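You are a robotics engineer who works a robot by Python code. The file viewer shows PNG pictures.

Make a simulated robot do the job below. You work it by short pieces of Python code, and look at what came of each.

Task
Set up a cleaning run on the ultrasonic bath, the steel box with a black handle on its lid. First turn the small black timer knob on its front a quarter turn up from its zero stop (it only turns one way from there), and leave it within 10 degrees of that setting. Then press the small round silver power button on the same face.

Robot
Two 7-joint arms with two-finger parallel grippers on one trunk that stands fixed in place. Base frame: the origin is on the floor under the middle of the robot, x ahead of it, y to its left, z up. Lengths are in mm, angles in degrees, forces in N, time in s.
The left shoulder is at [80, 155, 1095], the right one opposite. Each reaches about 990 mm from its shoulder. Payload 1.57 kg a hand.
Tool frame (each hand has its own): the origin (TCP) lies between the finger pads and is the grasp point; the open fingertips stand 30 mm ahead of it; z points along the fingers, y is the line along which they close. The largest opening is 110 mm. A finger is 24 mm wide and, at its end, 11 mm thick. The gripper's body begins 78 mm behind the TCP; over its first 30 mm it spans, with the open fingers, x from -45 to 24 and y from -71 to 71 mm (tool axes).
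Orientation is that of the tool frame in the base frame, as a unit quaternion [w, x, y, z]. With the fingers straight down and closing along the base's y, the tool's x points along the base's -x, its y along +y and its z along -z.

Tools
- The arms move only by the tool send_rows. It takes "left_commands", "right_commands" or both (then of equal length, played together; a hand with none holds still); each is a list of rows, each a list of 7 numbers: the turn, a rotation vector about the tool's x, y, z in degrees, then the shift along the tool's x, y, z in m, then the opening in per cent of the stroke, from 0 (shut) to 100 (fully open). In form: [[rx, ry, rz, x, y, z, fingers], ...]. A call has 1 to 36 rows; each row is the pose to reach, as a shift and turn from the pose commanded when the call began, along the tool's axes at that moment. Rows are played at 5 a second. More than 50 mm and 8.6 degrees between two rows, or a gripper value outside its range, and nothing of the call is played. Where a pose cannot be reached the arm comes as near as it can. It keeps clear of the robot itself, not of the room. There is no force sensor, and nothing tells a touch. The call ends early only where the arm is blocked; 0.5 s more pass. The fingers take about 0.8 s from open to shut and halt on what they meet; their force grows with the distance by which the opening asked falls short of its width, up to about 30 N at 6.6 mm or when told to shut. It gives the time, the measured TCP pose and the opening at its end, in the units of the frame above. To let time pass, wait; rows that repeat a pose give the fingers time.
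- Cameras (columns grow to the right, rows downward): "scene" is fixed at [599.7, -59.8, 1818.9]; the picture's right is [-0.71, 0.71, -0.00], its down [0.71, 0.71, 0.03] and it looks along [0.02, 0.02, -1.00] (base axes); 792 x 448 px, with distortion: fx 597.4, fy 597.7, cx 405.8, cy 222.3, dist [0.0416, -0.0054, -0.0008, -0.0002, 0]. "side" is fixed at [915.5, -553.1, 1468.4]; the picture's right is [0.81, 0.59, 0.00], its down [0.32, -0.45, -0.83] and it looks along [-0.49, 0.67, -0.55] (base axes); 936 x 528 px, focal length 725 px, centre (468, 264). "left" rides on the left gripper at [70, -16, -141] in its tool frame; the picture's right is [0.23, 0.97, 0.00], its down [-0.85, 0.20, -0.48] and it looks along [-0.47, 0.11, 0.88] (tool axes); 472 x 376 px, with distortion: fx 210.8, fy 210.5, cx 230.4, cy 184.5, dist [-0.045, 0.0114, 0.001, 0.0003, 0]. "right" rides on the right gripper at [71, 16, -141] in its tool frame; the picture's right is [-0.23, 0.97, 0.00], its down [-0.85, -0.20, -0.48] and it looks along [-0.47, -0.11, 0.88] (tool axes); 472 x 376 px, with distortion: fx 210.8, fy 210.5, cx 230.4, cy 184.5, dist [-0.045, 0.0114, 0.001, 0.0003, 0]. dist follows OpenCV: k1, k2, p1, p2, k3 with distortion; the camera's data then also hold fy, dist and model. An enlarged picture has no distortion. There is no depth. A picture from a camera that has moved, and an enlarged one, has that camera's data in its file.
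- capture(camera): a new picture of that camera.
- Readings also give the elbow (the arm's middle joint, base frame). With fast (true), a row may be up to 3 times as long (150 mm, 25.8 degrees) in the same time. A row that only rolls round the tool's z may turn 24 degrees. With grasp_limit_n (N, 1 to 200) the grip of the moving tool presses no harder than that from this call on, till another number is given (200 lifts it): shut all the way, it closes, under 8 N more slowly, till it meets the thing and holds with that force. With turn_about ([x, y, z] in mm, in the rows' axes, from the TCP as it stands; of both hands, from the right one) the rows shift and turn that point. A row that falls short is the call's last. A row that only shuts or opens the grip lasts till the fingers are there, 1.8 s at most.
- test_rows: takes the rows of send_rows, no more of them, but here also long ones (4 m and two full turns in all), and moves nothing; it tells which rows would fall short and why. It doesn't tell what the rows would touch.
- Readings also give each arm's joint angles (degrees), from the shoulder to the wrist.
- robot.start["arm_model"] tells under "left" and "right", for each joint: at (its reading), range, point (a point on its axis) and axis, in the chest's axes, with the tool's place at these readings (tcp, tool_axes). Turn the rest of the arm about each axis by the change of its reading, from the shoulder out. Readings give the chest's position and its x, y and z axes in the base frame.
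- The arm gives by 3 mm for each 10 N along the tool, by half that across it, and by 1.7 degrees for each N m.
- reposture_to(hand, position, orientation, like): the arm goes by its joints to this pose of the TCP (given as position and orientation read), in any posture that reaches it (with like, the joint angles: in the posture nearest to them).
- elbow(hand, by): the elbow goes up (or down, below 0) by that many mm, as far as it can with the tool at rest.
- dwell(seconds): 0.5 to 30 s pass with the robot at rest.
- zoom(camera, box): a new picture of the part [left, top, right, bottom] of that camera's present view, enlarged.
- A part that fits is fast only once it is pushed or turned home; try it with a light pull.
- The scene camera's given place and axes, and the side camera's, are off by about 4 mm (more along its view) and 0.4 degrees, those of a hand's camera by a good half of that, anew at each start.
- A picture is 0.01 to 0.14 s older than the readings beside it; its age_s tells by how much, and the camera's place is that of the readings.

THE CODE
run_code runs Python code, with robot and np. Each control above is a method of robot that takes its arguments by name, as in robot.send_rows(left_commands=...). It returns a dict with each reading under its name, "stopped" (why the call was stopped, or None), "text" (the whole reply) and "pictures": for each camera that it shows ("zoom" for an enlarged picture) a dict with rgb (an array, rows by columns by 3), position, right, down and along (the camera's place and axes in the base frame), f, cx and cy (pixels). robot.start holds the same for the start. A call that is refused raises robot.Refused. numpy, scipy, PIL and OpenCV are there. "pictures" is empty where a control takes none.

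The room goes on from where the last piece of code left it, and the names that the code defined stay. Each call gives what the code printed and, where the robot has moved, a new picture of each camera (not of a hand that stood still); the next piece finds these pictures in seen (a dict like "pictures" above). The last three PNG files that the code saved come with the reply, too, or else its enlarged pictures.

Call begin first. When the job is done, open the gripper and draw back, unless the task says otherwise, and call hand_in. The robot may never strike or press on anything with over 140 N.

Request:
begin()

```text
The code runs in /workdir/runs/start0.
clock: 0.0
left_position: [540.5, 221.5, 1163.8]
left_orientation: [0.0, 0.0, 1.0, 0.0]
left_gripper_width: 110.0
left_joint angles: [-1.0, 11.0, -3.5, 94.8, -8.8, 73.9, 0.0]
left_elbow: [191.5, 218.1, 1467.5]
right_position: [496.7, -290.3, 1159.2]
right_orientation: [-0.002, 0.001, 1.0, 0.0]
right_gripper_width: 110.1
right_joint angles: [9.6, 5.5, -2.2, 100.9, -9.2, 71.9, -9.0]
right_elbow: [155.6, -226.6, 1475.2]
chest position: [82.9, -0.5, 1094.6]
chest axes: [[1.0, 0.0, -0.0027], [0.0, 1.0, 0.0001], [0.0027, -0.0001, 1.0]]
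at 0 s; pictures: scene, right, left, side
```

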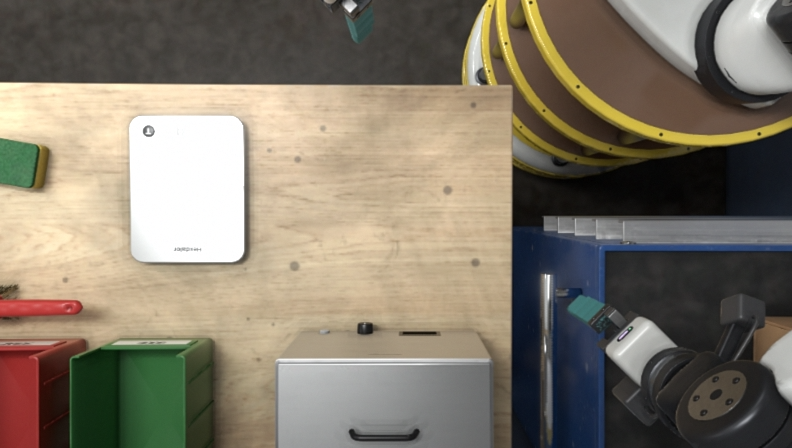

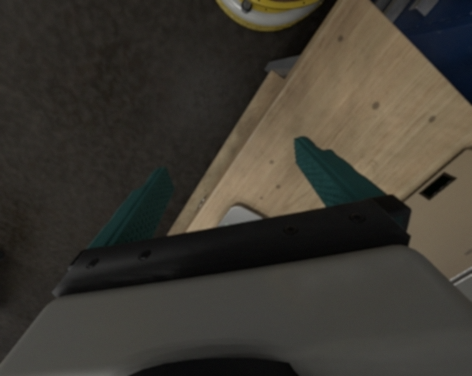

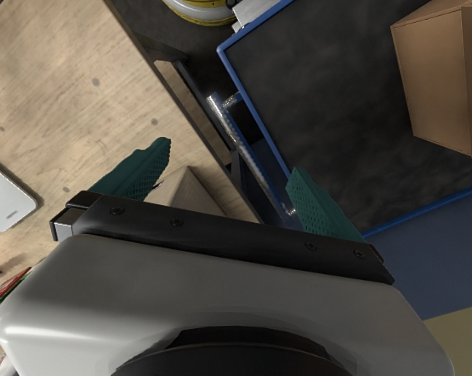

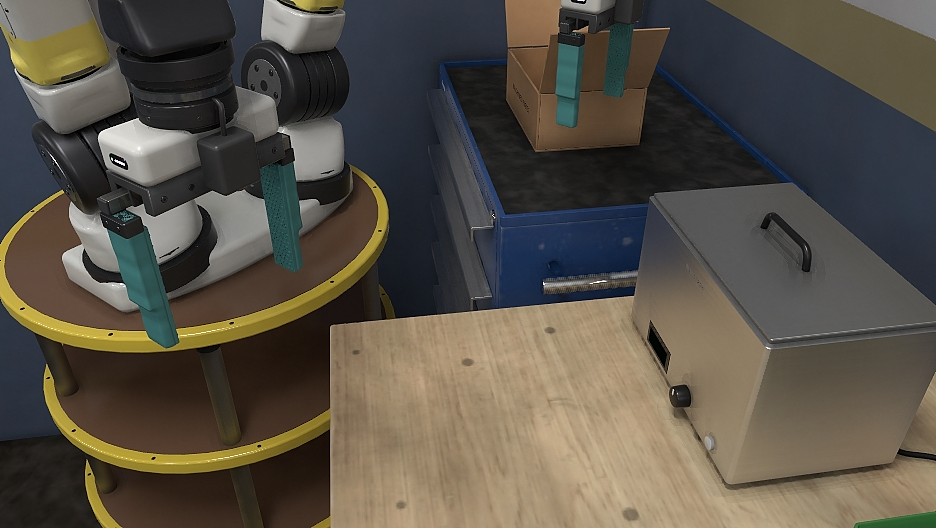

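```python
import numpy as np, cv2
from PIL import Image
print(robot.start.keys())
print(robot.start['arm_model'])
for k,v in robot.start['pictures'].items():
    print(k,{a:b for a,b in v.items() if a!='rgb'})
z1=robot.zoom(camera='side',box=[620,300,780,490])
z2=robot.zoom(camera='scene',box=[290,290,450,380])
print(z1['text']);print(z2['text'])
```

```text
dict_keys(['stopped', 'text', 'clock', 'left_position', 'left_orientation', 'left_gripper_width', 'left_joint angles', 'left_elbow', 'right_position', 'right_orientation', 'right_gripper_width', 'right_joint angles', 'right_elbow', 'chest position', 'chest axes', 'pictures', 'arm_model'])
{'left': {'at': [-0.99, 10.96, -3.51, 94.8, -8.84, 73.94, -0.04], 'range': [[-129.0, 129.0], [-84.0, 118.0], [-147.0, 147.0], [2.0, 147.0], [-164.0, 164.0], [-115.0, 115.0], [-172.0, 172.0]], 'point': [[-2.6, 131.2, -147.8], [-3.0, 155.1, 0.3], [19.1, 173.2, 114.5], [108.4, 215.8, 373.4], [225.8, 221.8, 379.8], [453.4, 221.9, 315.4], [453.7, 221.9, 245.4]], 'axis': [[-0.0027, 0.1594, 0.9872], [0.0178, 0.9871, -0.1594], [-0.1875, -0.1533, -0.9702], [-0.0424, 0.9881, -0.1479], [-0.9622, -0.0005, 0.2724], [-0.0006, 1.0, -0.0001], [-0.0044, 0.0001, 1.0]], 'slides': [False, False, False, False, False, False, False], 'tcp': [454.5, 221.9, 72.4], 'tool_axes': [[-1.0, 0.0001, -0.0044], [0.0001, 1.0, -0.0001], [0.0044, -0.0001, -1.0]]}, 'right': {'at': [9.56, 5.48, -2.19, 100.9, -9.21, 71.87, -9.01], 'range': [[-129.0, 129.0], [-84.0, 118.0], [-147.0, 147.0], [2.0, 147.0], [-164.0, 164.0], [-115.0, 115.0], [-172.0, 172.0]], 'point': [[-2.6, -131.0, -147.7], [-3.0, -154.8, 0.4], [7.8, -175.3, 115.7], [70.4, -230.3, 380.1], [185.6, -254.8, 382.2], [407.9, -290.0, 309.6], [408.2, -290.0, 239.6]], 'axis': [[0.0027, 0.1592, -0.9872], [0.1657, 0.9735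, 0.1574], [0.0914, -0.1741, 0.9805], [0.2031, 0.9672, 0.1528], [0.94, -0.1489, -0.3069], [0.1567, 0.9877, 0.0005], [0.0045, -0.0002, -1.0]], 'slides': [False, False, False, False, False, False, False], 'tcp': [409.0, -290.0, 66.6], 'tool_axes': [[-1.0, 0.0, -0.0045], [0.0, 1.0, -0.0002], [0.0045, -0.0002, -1.0]]}}
scene {'position': array([ 599.7,  -59.8, 1818.9]), 'right': array([-0.7071,  0.7071, -0.002 ]), 'down': array([0.7068, 0.7069, 0.0254]), 'along': array([ 0.0194,  0.0166, -0.9997]), 'f': 597.4, 'cx': 405.8, 'cy': 222.3, 'fy': 597.7, 'dist': array([ 0.0416, -0.0054, -0.0008, -0.0002,  0.    ]), 'model': 'radial', 'age_s': 0.106}
right {'position': array([ 423.5, -272.1, 1299.1]), 'right': array([2.273e-01, 9.739e-01, 9.000e-04]), 'down': array([ 0.856 , -0.2002,  0.4767]), 'along': array([ 0.4643, -0.1076, -0.879 ]), 'f': 210.8, 'cx': 230.4, 'cy': 184.5, 'fy': 210.5, 'dist': array([-0.045 ,  0.0114,  0.001 ,  0.0003,  0.    ]), 'model': 'radial', 'age_s': 0.088}
left {'position': array([ 471.9,  202.9, 1305.7]), 'right': array([-0.2275,  0.9738,  0.0012]), 'down': array([0.8551, 0.1992, 0.4786]), 'along': array([ 0.4658,  0.1098, -0.878 ]), 'f': 210.8, 'cx': 230.4, 'cy': 184.5, 'fy': 210.5, 'dist': array([-0.045 ,  0.0114,  0.001 ,  0.0003,  0.    ]), 'model': 'radial', 'age_s': 0.112}
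side {'position': array([ 915.5, -553.1, 1468.4]), 'right': array([0.8098, 0.5868, 0.    ]), 'down': array([ 0.3247, -0.4481, -0.8329]), 'along': array([-0.4887,  0.6745, -0.5534]), 'f': 725.3, 'cx': 468.0, 'cy': 264.0, 'age_s': 0.104}
2.78 times; it has an f, cx and cy of its own
4.96 times; it has an f, cx and cy of its own
at 0 s; pictures: 002_zoom.png, 003_zoom.png
```

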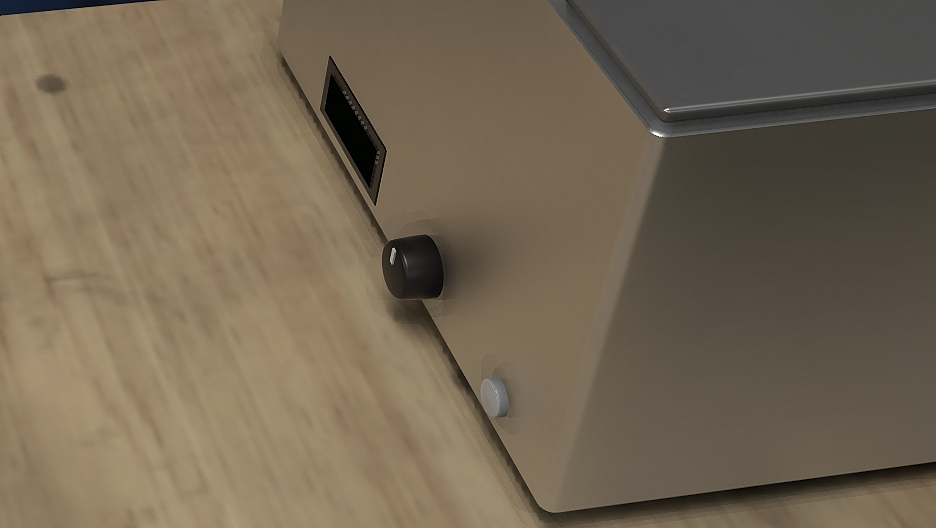

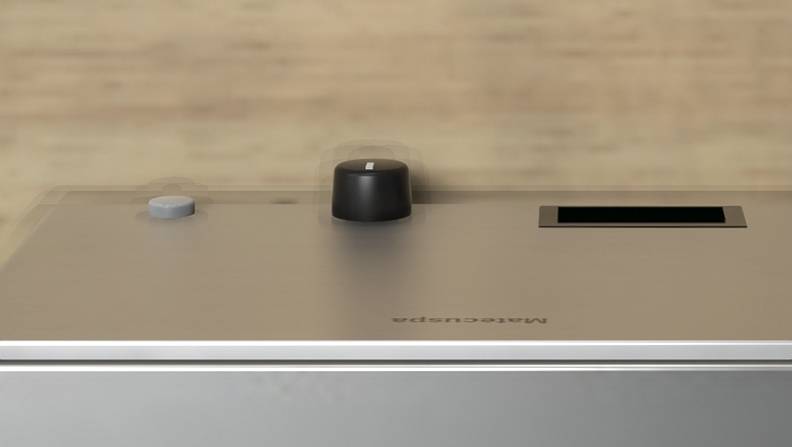

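```python
from scipy.spatial.transform import Rotation as Rot
def ray(p,u,v):
    fy=p.get('fy',p['f'])
    if 'dist' in p and p['dist'] is not None:
        K=np.array([[p['f'],0,p['cx']],[0,fy,p['cy']],[0,0,1]])
        x,y=cv2.undistortPoints(np.array([[[u,v]]],float),K,np.array(p['dist'],float))[0,0]
    else:
        x,y=(u-p['cx'])/p['f'],(v-p['cy'])/fy
    d=x*np.array(p['right'])+y*np.array(p['down'])+np.array(p['along'])
    return np.array(p['position'],float),d/np.linalg.norm(d)
def tri(*rs):
    A=np.zeros((3,3));b=np.zeros(3)
    for o,d in rs:
        M=np.eye(3)-np.outer(d,d);A+=M;b+=M@o
    x=np.linalg.solve(A,b)
    return x,[round(float(np.linalg.norm((np.eye(3)-np.outer(d,d))@(x-o))),2) for o,d in rs]
def proj(p,X):
    d=np.array(X,float)-p['position']
    x,y,z=d@p['right'],d@p['down'],d@p['along']
    x/=z;y/=z
    if 'dist' in p:
        k1,k2,p1,p2,k3=p['dist'];r=x*x+y*y;s=1+k1*r+k2*r*r+k3*r**3
        x,y=x*s+2*p1*x*y+p2*(r+2*x*x),y*s+p1*(r+2*y*y)+2*p2*x*y
    return np.array([p['f']*x+p['cx'],p.get('fy',p['f'])*y+p['cy']])
def onplane(r,n,c):
    o,d=r;n=np.array(n,float);return o+d*((np.array(c)-o)@n)/(d@n)
np.set_printoptions(precision=2,suppress=True)
a=z1['pictures']['zoom'];b=z2['pictures']['zoom']
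for k in (a,b): print({x:y for x,y in k.items() if x!='rgb'})
print('mark',tri(ray(a,393,256),ray(b,369.5,166)))
print('knob face',tri(ray(a,393,269),ray(b,370.5,165)))
print('button face',tri(ray(a,490,398),ray(b,171,201)))
print('disp TL',tri(ray(a,331,57),ray(b,747,227)))
print('disp TR',tri(ray(a,386,150),ray(b,539,227)))
print('disp BL',tri(ray(a,321,109),ray(b,741,206)))
print('disp BR',tri(ray(a,376,205),ray(b,540,206)))
S=robot.start['pictures']['scene'];D=robot.start['pictures']['side']
print('table corner',tri(ray(S,512,86),ray(D,331,325)))
print('knot',tri(ray(S,447.5,190),ray(D,467.5,362)))
print('knot',tri(ray(S,475,262),ray(D,550,330)))
print('knot',tri(ray(S,294.5,266),ray(D,630,513)))
print('lid corner',tri(ray(S,277,361),ray(D,770,346)))
print('lid corner',tri(ray(S,493,362),ray(D,651,196)))
```

```text
{'position': array([ 915.5, -553.1, 1468.4]), 'right': array([0.81, 0.59, 0.  ]), 'down': array([ 0.32, -0.45, -0.83]), 'along': array([-0.49,  0.67, -0.55]), 'f': 2015.7, 'cx': -176.7, 'cy': -100.0, 'age_s': 0.104}
{'position': array([ 599.7,  -59.8, 1818.9]), 'right': array([-0.71,  0.71, -0.  ]), 'down': array([0.71, 0.71, 0.03]), 'along': array([ 0.02,  0.02, -1.  ]), 'f': 2961.8, 'cx': 572.9, 'cy': -333.7, 'age_s': 0.106}
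mark (array([764.09,  16.86, 944.01]), [0.19, 0.19])
knob face (array([764.91,  17.44, 937.42]), [0.18, 0.18])
button face (array([816.22, -16.84, 931.37]), [0.24, 0.24])
disp TL (array([697.45, 108.11, 949.12]), [0.18, 0.18])
disp TR (array([740.3 ,  64.34, 950.49]), [0.21, 0.21])
disp BL (array([697.29, 107.6 , 921.45]), [0.16, 0.16])
disp BR (array([740.46,  64.24, 921.91]), [0.1, 0.1])
table corner (array([357.68, -76.4 , 902.99]), [0.69, 0.69])
knot (array([538.01, -34.12, 904.76]), [0.61, 0.61])
knot (array([585.89,  73.57, 904.92]), [0.48, 0.48])
knot (array([ 784.52, -117.7 ,  907.81]), [0.19, 0.19])
lid corner (array([ 847.29,  -38.87, 1084.71]), [0.22, 0.22])
lid corner (array([ 659.58,  150.93, 1081.53]), [0.43, 0.43])
at 0 s; pictures: none, as the robot has not moved
```

```python
def q2R(q): return Rot.from_quat([q[1],q[2],q[3],q[0]]).as_matrix()
st=robot.start
cmd={'p':np.array(st['right_position'],float),'R':q2R(st['right_orientation']),'g':100.0}
last=st
def mkrows(poses,base=None):
    base=base or cmd
    rows=[]
    for p,R,g in poses:
        rv=Rot.from_matrix(base['R'].T@R).as_rotvec(degrees=True)
        sh=base['R'].T@(p-base['p'])/1000
        rows.append([*map(float,rv),*map(float,sh),float(g)])
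    return rows
def interp(p0,R0,p1,R1,g,step=30,ang=6,nmin=1):
    rv=Rot.from_matrix(R0.T@R1).as_rotvec()
    N=int(max(nmin,np.ceil(np.linalg.norm(p1-p0)/step),np.ceil(np.degrees(np.linalg.norm(rv))/ang)))
    return [(p0+(p1-p0)*i/N,R0@Rot.from_rotvec(rv*i/N).as_matrix(),g) for i in range(1,N+1)]
def play(poses,**kw):
    global last
    r=robot.send_rows(right_commands=mkrows(poses),**kw)
    last=r
    cmd['p'],cmd['R'],cmd['g']=poses[-1]
    pm=np.array(r['right_position']);Rm=q2R(r['right_orientation'])
    print('stopped',r['stopped'],'pos',pm,'err',pm-cmd['p'],'rot err',Rot.from_matrix(Rm@cmd['R'].T).as_rotvec(degrees=True),'w',r['right_gripper_width'],'j',r['right_joint angles'])
    if r['stopped']: print(r['text'])
    return r
def goto(p,R,g=None,step=30,ang=6,nmin=1,**kw):
    g=cmd['g'] if g is None else g
    return play(interp(cmd['p'],cmd['R'],np.array(p,float),R,g,step,ang,nmin),**kw)
up=np.array([0,0,1.]);n=np.array([-0.711,-0.703,0]);n/=np.linalg.norm(n)
t=np.cross(up,n)  # to the right for one who faces the front
print(t)
def toolR(al,phi=0):
    a=np.radians(al)
    z=-np.cos(a)*n-np.sin(a)*up;x=np.sin(a)*n-np.cos(a)*up
    R=np.column_stack([x,np.cross(z,x),z])
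    return Rot.from_rotvec(-n*np.radians(phi)).as_matrix()@R   # phi>0: clockwise seen from the front
K=np.array([764.9,17.4,936.5])
R1=toolR(45);p1=K-R1[:,2]*120
ps=interp(cmd['p'],cmd['R'],p1,R1,100)
print(p1,len(ps))
print(robot.test_rows(right_commands=mkrows(ps))['text'])
```

```text
[ 0.7  -0.71  0.  ]
[ 704.56  -42.26 1021.35] 12
every row is in reach
at 0 s; pictures: scene, side
```

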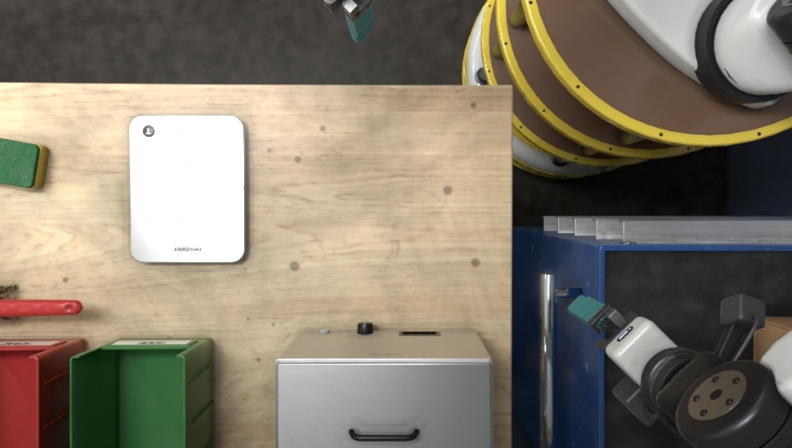

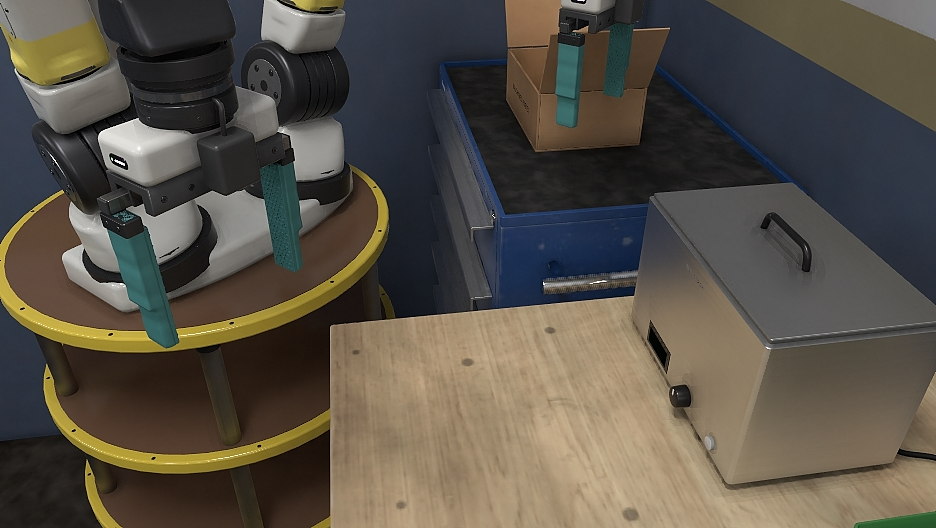

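```python
r=play(ps)
r=goto(cmd['p'],cmd['R'],g=36,nmin=2)
print(r['right_elbow'])
```

```text
stopped None pos [ 702.8  -41.5 1022.9] err [-1.76  0.76  1.55] rot err [-0.13 -0.2   0.03] w 110.1 j [23.8, 33.3, 32.9, 106.2, 22.4, 13.5, -68.4]
stopped None pos [ 703.   -41.3 1021.8] err [-1.56  0.96  0.45] rot err [ 0.13 -0.25  0.14] w 40.0 j [24.2, 33.4, 33.5, 106.5, 22.5, 13.1, -68.6]
[309.0, -284.7, 1386.5]
at 6 s; pictures: scene, right, side
```

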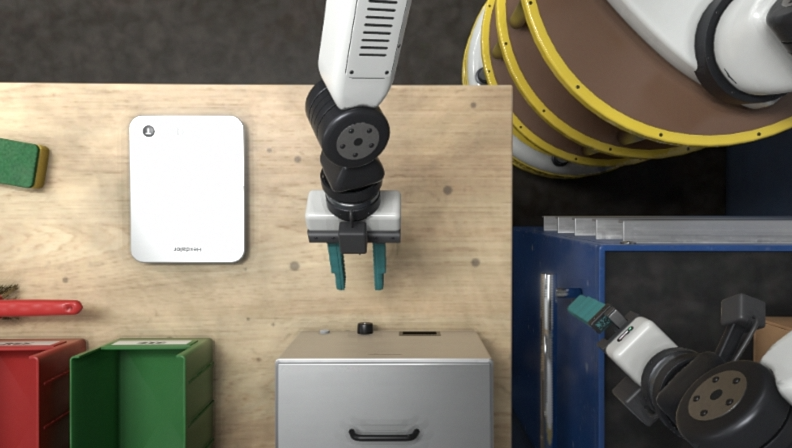

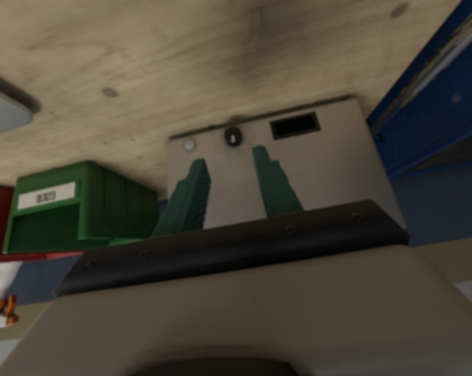

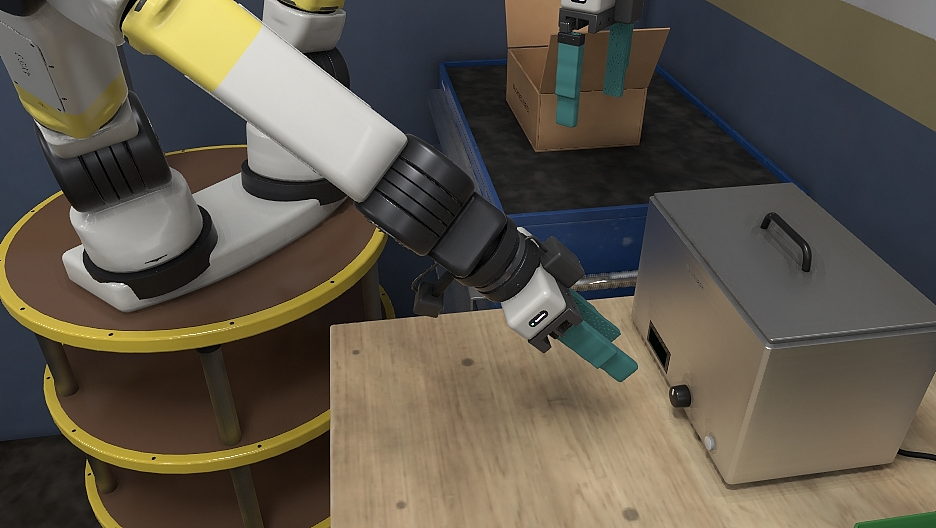

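```python
za=robot.zoom(camera='side',box=[570,300,730,460])['pictures']['zoom']
zb=robot.zoom(camera='scene',box=[290,255,450,345])['pictures']['zoom']
zc=robot.zoom(camera='right',box=[175,100,295,196])['pictures']['zoom']
pm=np.array(last['right_position']);Rm=q2R(last['right_orientation'])
def mark(p,pts,name):
    im=np.ascontiguousarray(p['rgb']).copy()
    for X in pts:
        u,v=proj(p,X);cv2.drawMarker(im,(int(round(u)),int(round(v))),(255,0,0),cv2.MARKER_CROSS,7,1)
    Image.fromarray(im).save(name)
def tips(pm,Rm,w):
    return [pm+Rm@np.array([x,s*(w/2+d),30]) for x in(-12,12) for s in(-1,1) for d in (0,11)]
B=np.array([816.2,-16.8,931.4])
for p,nm in((za,'a.png'),(zb,'b.png'),(zc,'c.png')):
    mark(p,tips(pm,Rm,40)+[K,B],nm)
```

```text
at 6 s; pictures: a.png, b.png, c.png
```

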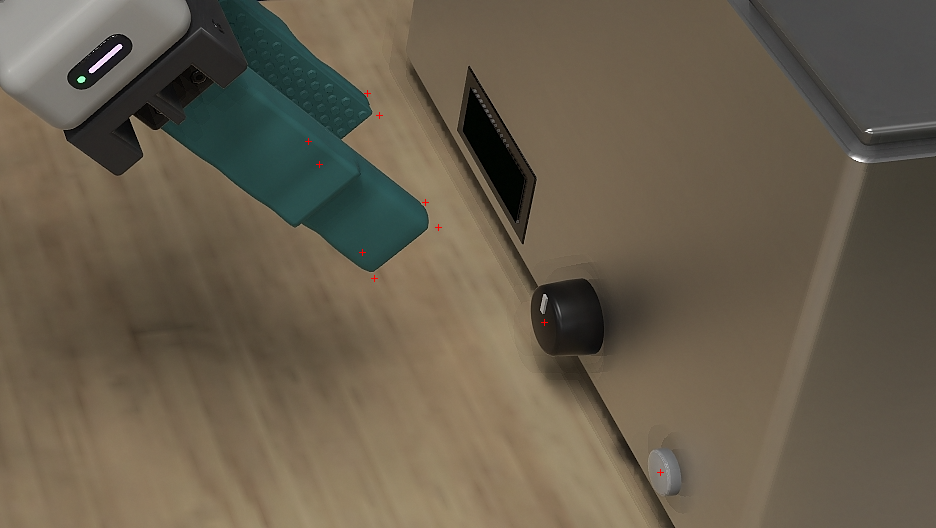

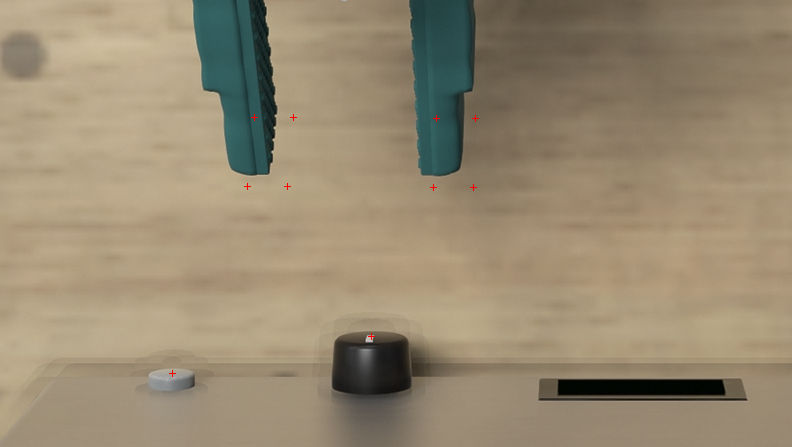

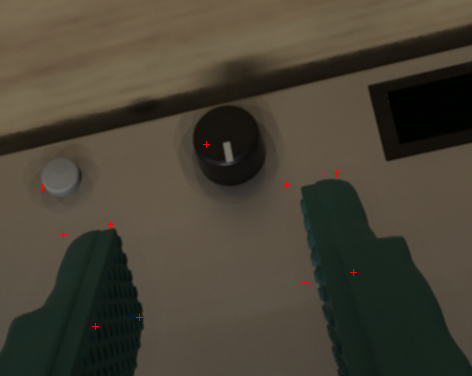

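```python
K1=K-4.2*t-1.5*n      # knob face centre, corrected
def pose(Kf,al,phi,ntip,utip):
    # tip centre at ntip along the normal from the knob's face, utip above its axis (before the roll)
    R=toolR(al,phi)
    off=Rot.from_rotvec(-n*np.radians(phi)).apply(n*ntip+up*utip)
    return Kf+off-R[:,2]*30,R
views=[dict(pm=pm,Rm=Rm,w=40.0,side=za,scene=zb,right=zc)]
def snap(name,save=True):
    pm=np.array(last['right_position']);Rm=q2R(last['right_orientation'])
    d=dict(pm=pm,Rm=Rm,w=last['right_gripper_width'])
    d['side']=robot.zoom(camera='side',box=[600,360,756,448])['pictures']['zoom']
    d['scene']=robot.zoom(camera='scene',box=[295,280,427,355])['pictures']['zoom']
    c=proj(last['pictures']['right'],K1) if 'right' in last['pictures'] else proj(seen['right'],K1)
    u,v=int(c[0]),int(c[1])
    d['right']=robot.zoom(camera='right',box=[u-70,v-48,u+50,v+48])['pictures']['zoom']
    views.append(d)
    if save:
        ims=[d[k]['rgb'] for k in('side','scene','right')]
        W=936+472;H=528+448
        can=np.zeros((H,W,3),np.uint8)
        can[:ims[0].shape[0],:ims[0].shape[1]]=ims[0]
        can[528:528+ims[1].shape[0],:ims[1].shape[1]]=ims[1]
        can[:ims[2].shape[0],936:936+ims[2].shape[1]]=np.clip(ims[2]*1.6,0,255).astype(np.uint8)
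        Image.fromarray(can).save(name)
    return d
def arc(Kf,al,phi0,phi1,ntip,utip,g,d=4):
    N=int(max(1,np.ceil(abs(phi1-phi0)/d)))
    return [(*pose(Kf,al,phi0+(phi1-phi0)*i/N,ntip,utip),g) for i in range(1,N+1)]
p,R=pose(K1,45,0,22,14)
goto(p,R,step=15);snap('v1.png')
print(robot.test_rows(right_commands=mkrows(arc(K1,45,0,30,22,14,36)))['text'])
print(robot.test_rows(right_commands=mkrows(arc(K1,45,0,-30,22,14,36)))['text'])
play(arc(K1,45,0,30,22,14,36));snap('v2.png')
play(arc(K1,45,30,-30,22,14,36));snap('v3.png')
```

```text
stopped None pos [729.6  -6.8 973.1] err [-2.68  2.14  1.39] rot err [ 0.11 -0.21  0.1 ] w 40.0 j [18.3, 41.7, 30.5, 102.1, 20.8, 8.3, -67.7]
every row is in reach
every row is in reach
stopped None pos [742.  -20.6 967.3] err [-2.66  0.86  0.3 ] rot err [ 0.02 -0.26 -0.03] w 40.0 j [24.5, 52.0, 33.0, 85.0, 27.3, 37.4, -59.8]
stopped None pos [716.7   5.3 966.6] err [-3.21  1.72 -0.4 ] rot err [-0.   -0.14  0.33] w 40.0 j [-0.1, 37.2, 15.6, 115.4, 17.7, -23.3, -73.4]
at 13 s; pictures: scene, right, side, v1.png, v2.png, v3.png
```

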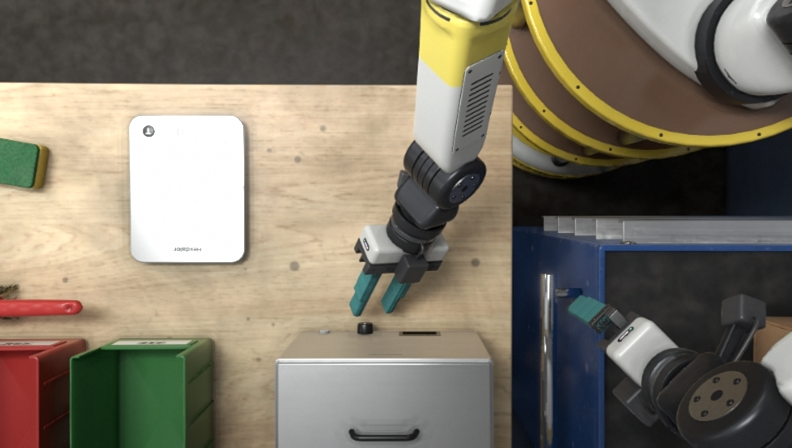

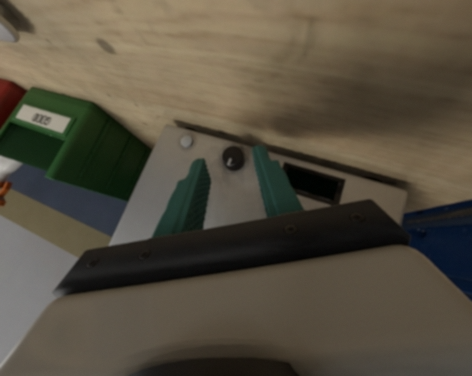

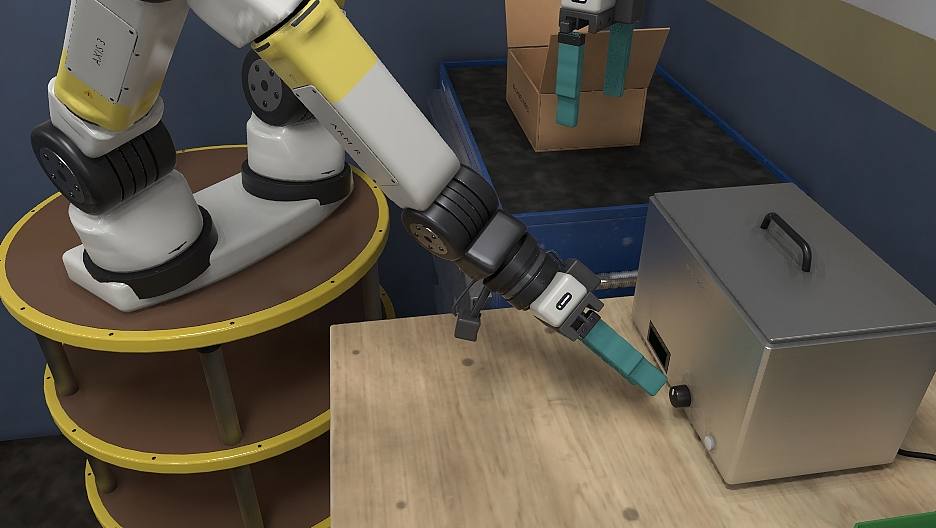

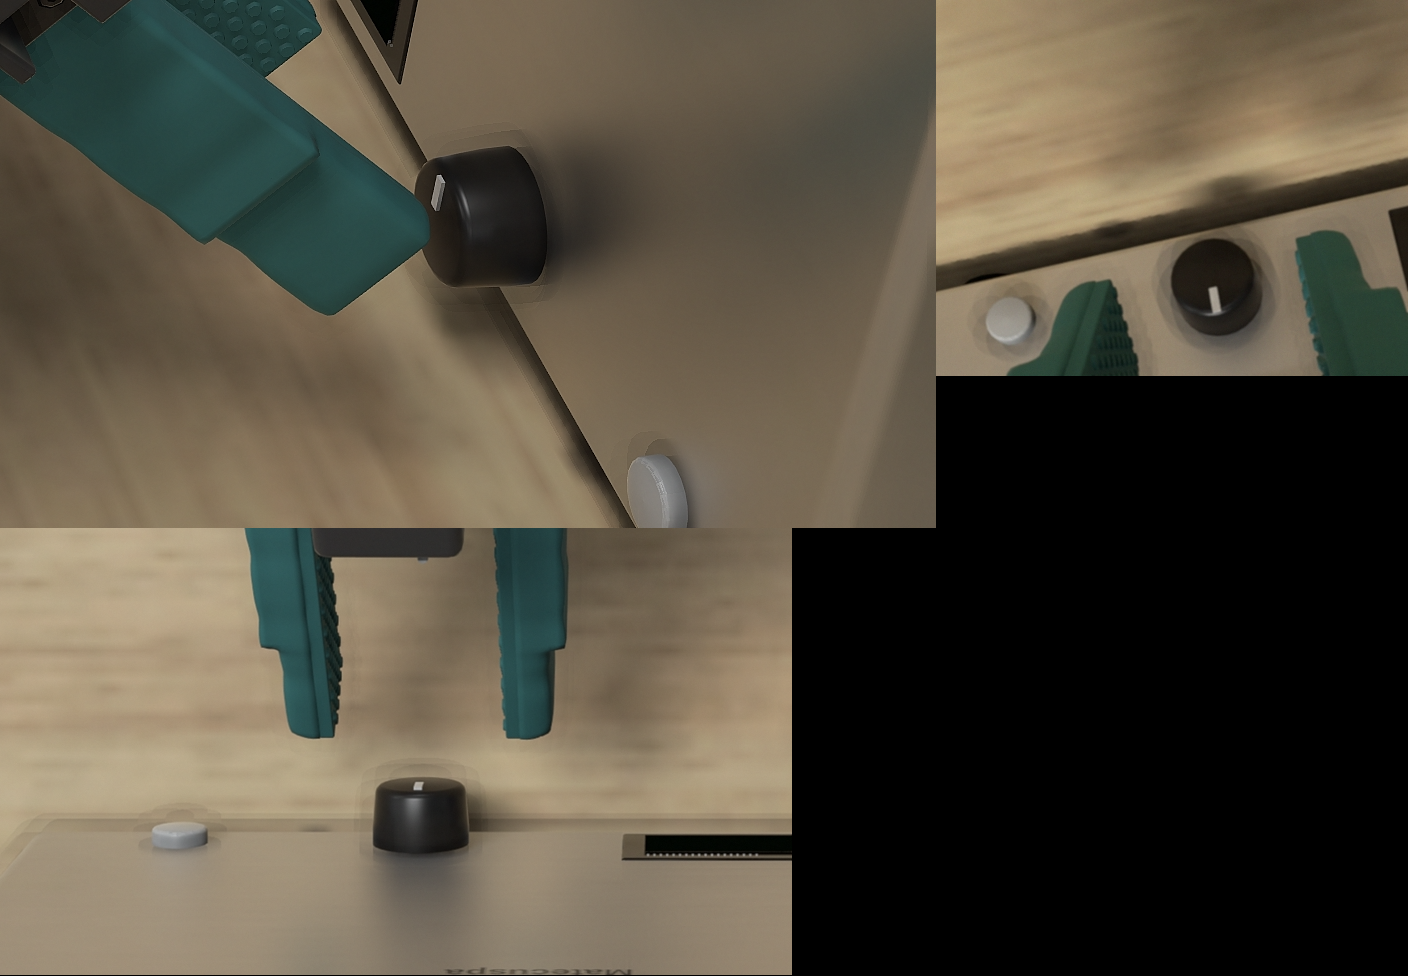

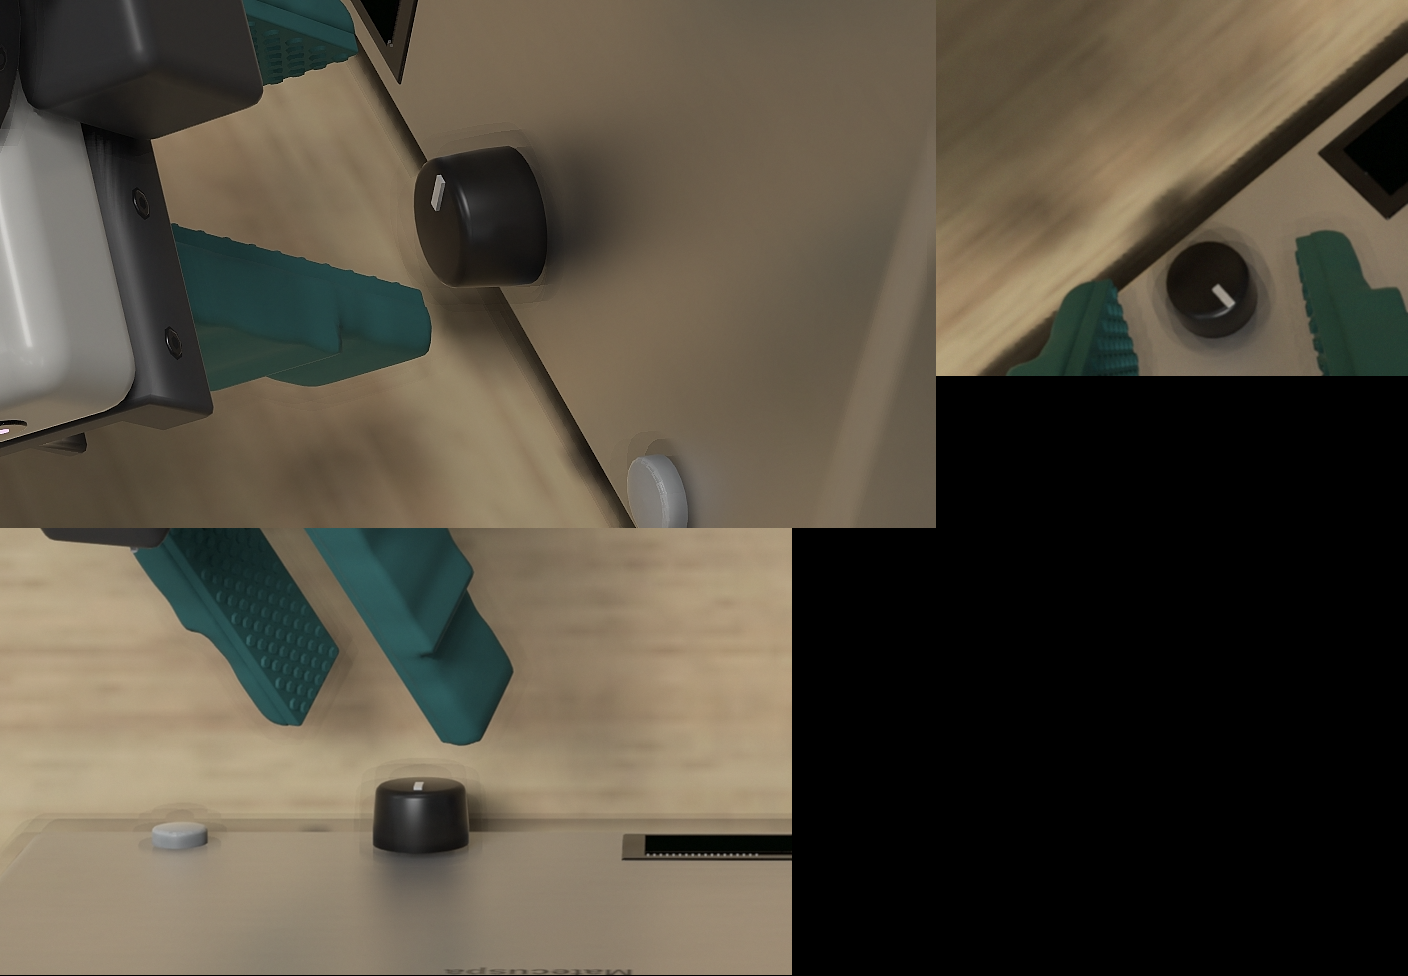

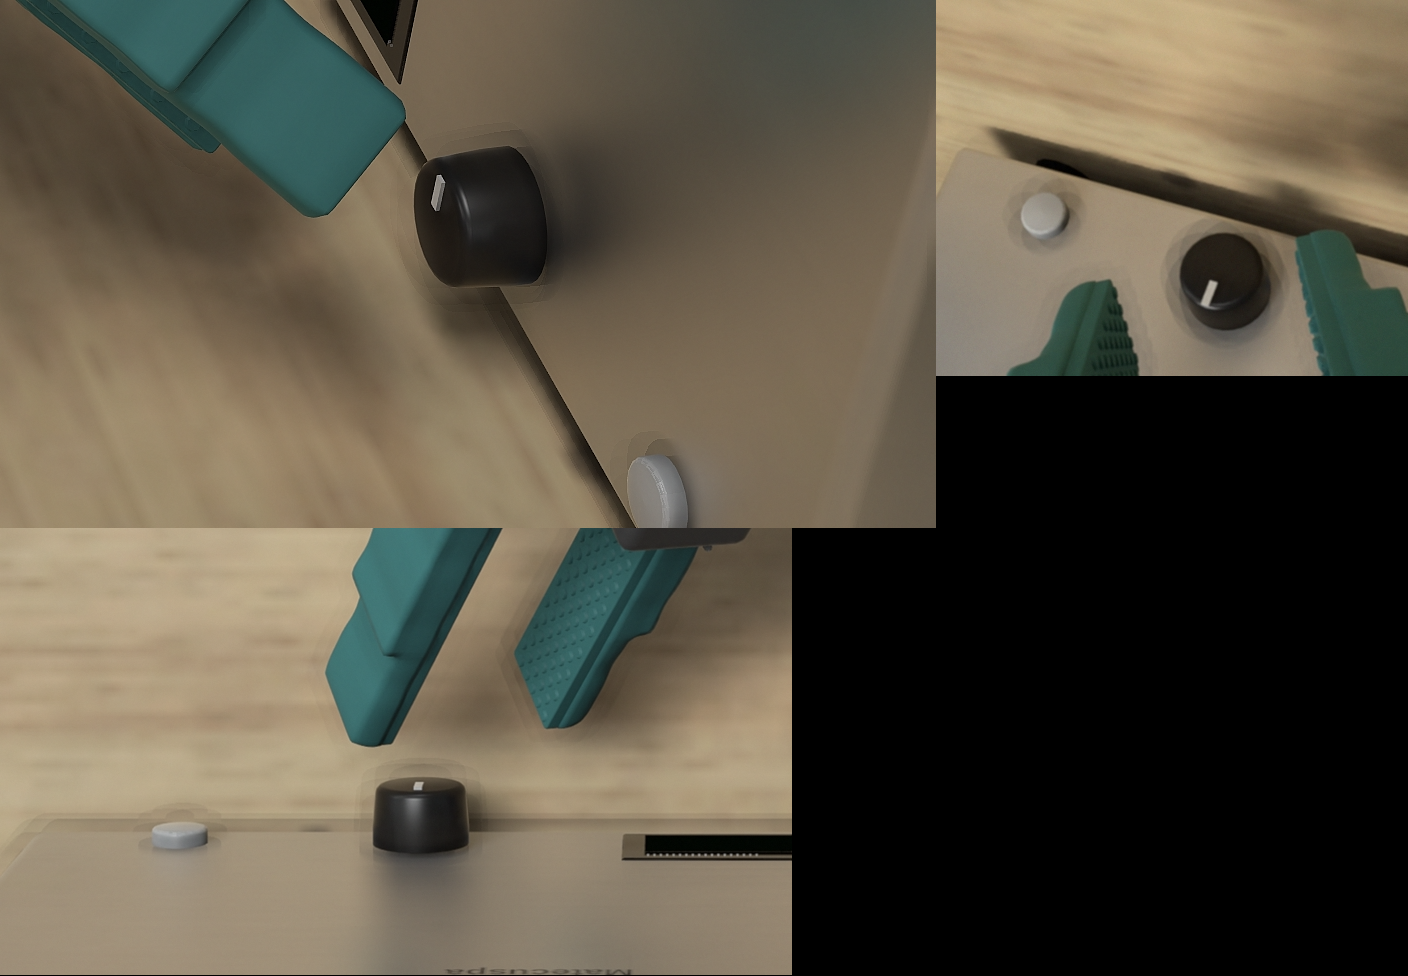

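```python
from scipy.optimize import least_squares
def markblob(p,c,rad=25,frac=0.5):
    g=p['rgb'].astype(float).mean(2)
    yy,xx=np.mgrid[:g.shape[0],:g.shape[1]]
    m=(xx-c[0])**2+(yy-c[1])**2<rad**2
    th=np.median(g[m])+frac*(g[m].max()-np.median(g[m]))
    nlab,lab=cv2.connectedComponents((m&(g>th)).astype(np.uint8))
    best=min(range(1,nlab),key=lambda i:np.hypot(xx[lab==i].mean()-c[0],yy[lab==i].mean()-c[1])-0.01*(lab==i).sum())
    s=lab==best
    return np.column_stack([xx[s],yy[s]]).astype(float)
mk=[markblob(v['right'],c,18).mean(0) for v,c in zip(views,[(228,152),(279,299),(287.5,296),(273,293)])]
print(mk)
ms=markblob(views[1]['side'],(438,192),22).mean(0);mc=markblob(views[1]['scene'],(418,258),9).mean(0);print(ms,mc)
obs=[] # (view,cam,name,uv,sigma)
for i in range(4): obs.append((i,'right','M',mk[i],1))
obs+=[(1,'side','M',ms,2),(1,'scene','M',mc,1.5)]
obs+=[(0,'right','B',(59,176),1.5),(1,'right','B',(73,320),1.5),(3,'right','B',(107,214),1.5),(1,'side','B',(648,498),3),(1,'scene','B',(179,300),2)]
# finger features: U/L upper/lower inner tip corner, r/l the finger on the +t / -t side
obs+=[(1,'scene','Ur',(334,209),2),(1,'scene','Ul',(505,210),2),
(2,'scene','Ur',(301,197),2),(2,'scene','Lr',(339,124),2),(2,'scene','Ul',(443,213),2),
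(3,'scene','Ur',(391,215),2),(3,'scene','Ul',(546,199),2),(3,'scene','Ll',(515,127),2),
(2,'side','Ur',(420,290),3),(2,'side','Ul',(357,52),3),(1,'side','Ul',(321,32),4),(3,'side','Ll',(213,152),4),
(1,'right','Lr',(174,281),2),(1,'right','Ll',(361,238),2)]
sr=np.sign(views[1]['Rm'][:,1]@t);print('right finger y sign',sr)
def adj(p,d,Rm=None):
    q=dict(p);dp,dr=d[:3],np.radians(d[3:])
    if Rm is not None: dp,dr=Rm@dp,Rm@dr
    Q=Rot.from_rotvec(dr).as_matrix()
    q['position']=p['position']+dp
    for k in('right','down','along'): q[k]=Q@p[k]
    return q
def res(x,show=False):
    cams={'side':x[0:6],'scene':x[6:12],'right':x[12:18]};P={'M':x[18:21],'B':x[21:24]};fx,fy,fz=x[24:27];dv=x[27:].reshape(-1,3)
    r=[]
    for i,c,nm,uv,s in obs:
        v=views[i]
        p=adj(v[c],cams[c],v['Rm'] if c=='right' else None)
        if c=='right': p['position']=p['position']+dv[i]
        X=P[nm] if nm in P else v['pm']+dv[i]+v['Rm']@np.array([fx*(-1 if nm[0]=='U' else 1),(sr if nm[1]=='r' else -sr)*(v['w']/2+fy),fz])
        e=proj(p,X)-uv
        if show: print(i,c,nm,e)
        r+=list(e/s)
    r+=list(x[0:3]/4)+list(x[3:6]/.4)+list(x[6:9]/4)+list(x[9:12]/.4)+list(x[12:15]/2.5)+list(x[15:18]/.3)
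    r+=[(fx-11)/1.5,fy/1,(fz-29.7)/.5]+list(dv.ravel()/.5)
    return np.array(r)
x0=np.r_[np.zeros(18),K1+7*up,B,11,0,30,np.zeros(12)]
sol=least_squares(res,x0);x=sol.x;res(x,True)
print(x[:18].reshape(3,6),x[18:21],x[21:24],x[24:27],x[27:])
cov=np.linalg.inv(sol.jac.T@sol.jac);print(np.sqrt(np.diag(cov))[18:24])
cal={'side':x[0:6],'scene':x[6:12],'right':x[12:18]};M0=x[18:21].copy();B1=x[21:24].copy()
def C(v,c): return adj(v[c],cal[c],v['Rm'] if c=='right' else None)
for i,uv in enumerate([(226,139),(277,278),(272,281),(285,273)]):
    print('face centre',onplane(ray(C(views[i],'right'),*uv),n,M0-0.5*n))
Sa=adj(S,cal['scene']);Da=adj(D,cal['side'])
for s_,d_ in(((447.5,190),(467.5,362)),((475,262),(550,330)),((294.5,266),(630,513))): print('table',tri(ray(Sa,*s_),ray(Da,*d_)))
aa=adj(a,cal['side']);bb=adj(b,cal['scene'])
for s_,d_ in(((747,227),(331,57)),((539,227),(386,150)),((741,206),(321,109)),((540,206),(376,205))): 
    X=tri(ray(bb,*s_),ray(aa,*d_))[0];print('disp',X,(X-M0)@n)
print((B1-M0)@n,(B1-M0)@t)
```

```text
[array([227.71, 151.93]), array([278.39, 300.8 ]), array([287.23, 297.02]), array([272.47, 293.84])]
[436.5  190.64] [417.92 257.56]
right finger y sign -1.0
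0 right M [-0.11  0.3 ]
1 right M [ 0.18 -0.22]
2 right M [ 0.43 -0.08]
3 right M [-0.25 -0.58]
1 side M [ 0.88 -0.62]
1 scene M [-0.21 -0.36]
0 right B [0.39 0.  ]
1 right B [ 0.33 -0.1 ]
3 right B [-1.17 -0.84]
1 side B [ 0.19 -0.77]
1 scene B [0.54 0.73]
1 scene Ur [-0.57  0.32]
1 scene Ul [1.59 0.69]
2 scene Ur [0.21 0.21]
2 scene Lr [ 0.27 -0.2 ]
2 scene Ul [1.03 0.93]
3 scene Ur [-0.21 -0.81]
3 scene Ul [-1.59  0.31]
3 scene Ll [-0.79 -1.53]
2 side Ur [-1.43  1.1 ]
2 side Ul [-0.24  0.61]
1 side Ul [ 0.94 -4.08]
3 side Ll [-1.81  4.87]
1 right Lr [0.92 1.04]
1 right Ll [-1.17  2.42]
[[-0.14 -0.33  0.74  0.08 -0.1   0.08]
 [-0.79  2.13 -0.18  0.19  0.1   0.26]
 [-0.98 -0.52  1.59 -0.01  0.16  0.09]] [762.15  22.79 940.27] [814.92 -10.3  926.64] [11.33  0.93 29.67] [ 0.12  0.08  0.2  -0.18 -0.37 -0.52  0.01  0.11  0.44  0.07  0.15 -0.13]
[0.45 0.47 0.5  0.59 0.57 0.65]
face centre [762.32  23.33 934.87]
face centre [761.98  23.68 934.44]
face centre [762.65  23.   933.36]
face centre [761.79  23.86 934.  ]
table (array([534.93, -29.25, 900.28]), [0.34, 0.34])
table (array([582.82,  79.36, 900.65]), [0.53, 0.53])
table (array([ 783.28, -112.08,  902.03]), [0.29, 0.29])
disp [695.02 114.47 945.27] -16.71907620620253
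disp [738.26  70.68 946.39] -16.680645251921824
disp [694.85 114.1  917.23] -16.34112106978859
disp [738.42  70.72 917.42] -16.82476896922752
-14.2565638681562 60.64111818248856
at 13 s; pictures: none, as the robot has not moved
```

```python
K2=np.array([762.3,23.3,934.0]);K1=K2
def markangle(v,Kf=None,show=True):
    Kf=K2 if Kf is None else Kf
    p=C(v,'right');c=proj(p,Kf)
    g=p['rgb'].astype(float).mean(2)
    yy,xx=np.mgrid[:g.shape[0],:g.shape[1]]
    rad=np.linalg.norm(proj(p,Kf+9*t)-c)
    m=(xx-c[0])**2+(yy-c[1])**2<rad**2
    sm=cv2.GaussianBlur(g,(0,0),1.5)*m
    j=np.unravel_index(sm.argmax(),sm.shape)
    pts=markblob(p,(j[1],j[0]),26,0.55) if False else None
    th=np.median(g[m])+0.5*(sm.max()-np.median(g[m]))
    nl,lab=cv2.connectedComponents((g>th).astype(np.uint8));s=lab==lab[j]
    Q=np.array([onplane(ray(p,u,w),n,Kf) for u,w in zip(xx[s],yy[s])])-Kf
    Q=np.column_stack([Q@t,Q@up]);mu=Q.mean(0)
    e=np.linalg.eigh(np.cov(Q.T))[1][:,1];e=e*np.sign(e@mu)
    ang=np.degrees(np.arctan2(e[0],e[1]))
    if show: print('mark: axis angle %.1f, place angle %.1f, r %.1f, px %d'%(ang,np.degrees(np.arctan2(*mu)),np.linalg.norm(mu),s.sum()))
    return ang
for v in views: markangle(v)
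cmd['p']=np.array(last['right_position']);cmd['R']=Rot.from_rotvec([0.05,-0.2,0.12],degrees=True).as_matrix()@cmd['R']
p,R=pose(K2,45,-24,14,2);goto(p,R,g=32,step=6)
p,R=pose(K2,45,-24,-3,-4);goto(p,R,g=32,step=3)
v=snap('v1.png');markangle(v)
```

```text
mark: axis angle 3.1, place angle 2.9, r 5.8, px 163
mark: axis angle 2.5, place angle 1.6, r 6.9, px 253
mark: axis angle 11.3, place angle 4.5, r 5.7, px 257
mark: axis angle -3.8, place angle 2.9, r 6.4, px 243
stopped None pos [731.8   4.4 956.5] err [ 1.18 -0.86  1.29] rot err [-0.2   0.06 -0.1 ] w 34.6 j [2.8, 39.5, 17.6, 110.9, 17.3, -16.9, -71.2]
stopped None pos [744.7  14.9 949.6] err [ 0.27 -0.57 -0.13] rot err [-0.2   0.06 -0.1 ] w 34.6 j [0.6, 41.6, 16.0, 107.8, 18.3, -16.1, -71.5]
mark: axis angle -6.9, place angle -1.4, r 7.1, px 337
at 16 s; pictures: scene, right, side, v1.png
```

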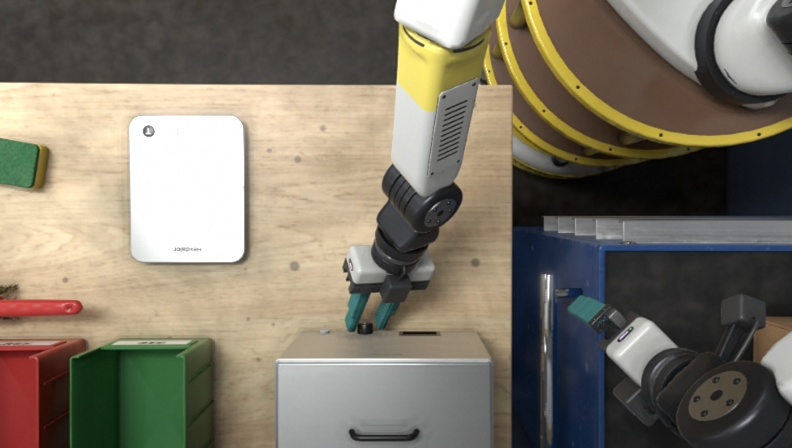

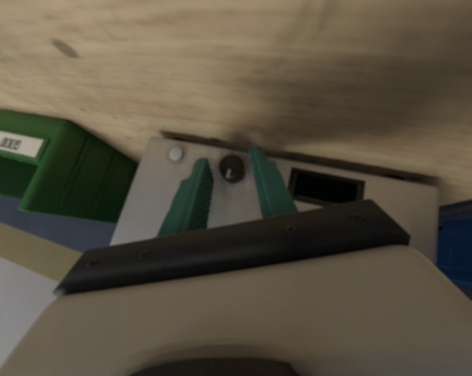

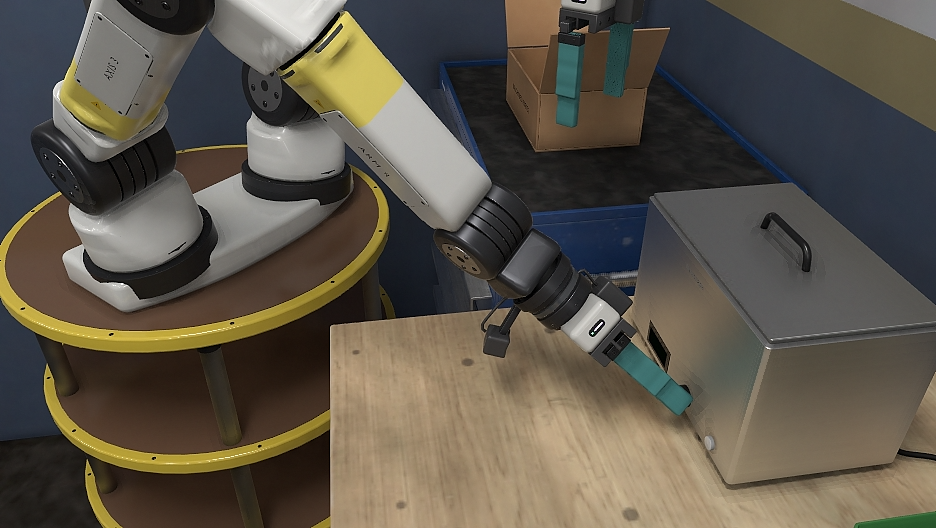

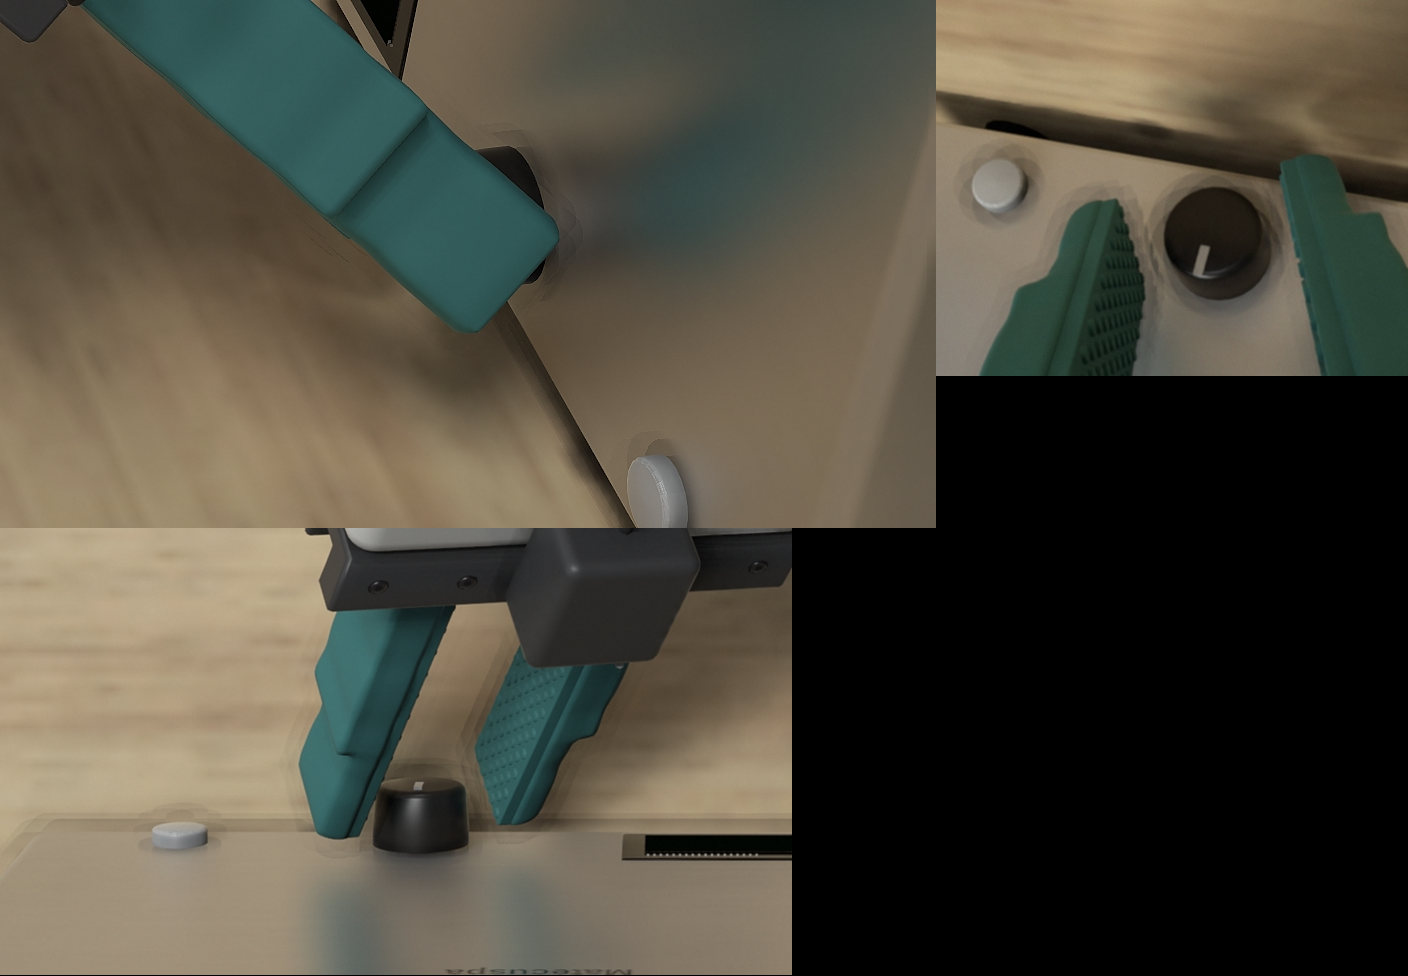

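```python
NT,UT=-4.5,-4.5
p,R=pose(K2,45,-24,NT,UT);goto(p,R,g=32,step=3)
goto(p,R,g=0,nmin=1,grasp_limit_n=7)
last=robot.dwell(seconds=1.0);print(last['right_gripper_width'],last['right_position'])
v=snap('v1.png');markangle(v)
play(arc(K2,45,-24,-12,NT,UT,0,d=2))
v=snap('v2.png');markangle(v)
```

```text
stopped None pos [745.7  14.3 949.8] err [ 0.06 -2.08  0.53] rot err [-0.2   0.06 -0.1 ] w 34.6 j [0.5, 41.6, 15.9, 107.5, 18.3, -16.0, -71.5]
stopped None pos [745.7  15.3 949.8] err [ 0.06 -1.08  0.53] rot err [0.07 0.11 0.14] w 22.6 j [1.0, 41.8, 16.4, 107.5, 17.9, -15.9, -71.3]
22.6 [745.7, 15.3, 949.8]
mark: axis angle -9.3, place angle 3.7, r 6.0, px 324
stopped None pos [748.6  12.8 951. ] err [ 0.63 -1.22  0.65] rot err [-0.09  0.33  0.34] w 22.6 j [8.1, 43.0, 22.5, 102.5, 17.7, -3.1, -68.0]
mark: axis angle -7.2, place angle 22.8, r 5.5, px 361
at 20 s; pictures: scene, right, side, v1.png, v2.png
```

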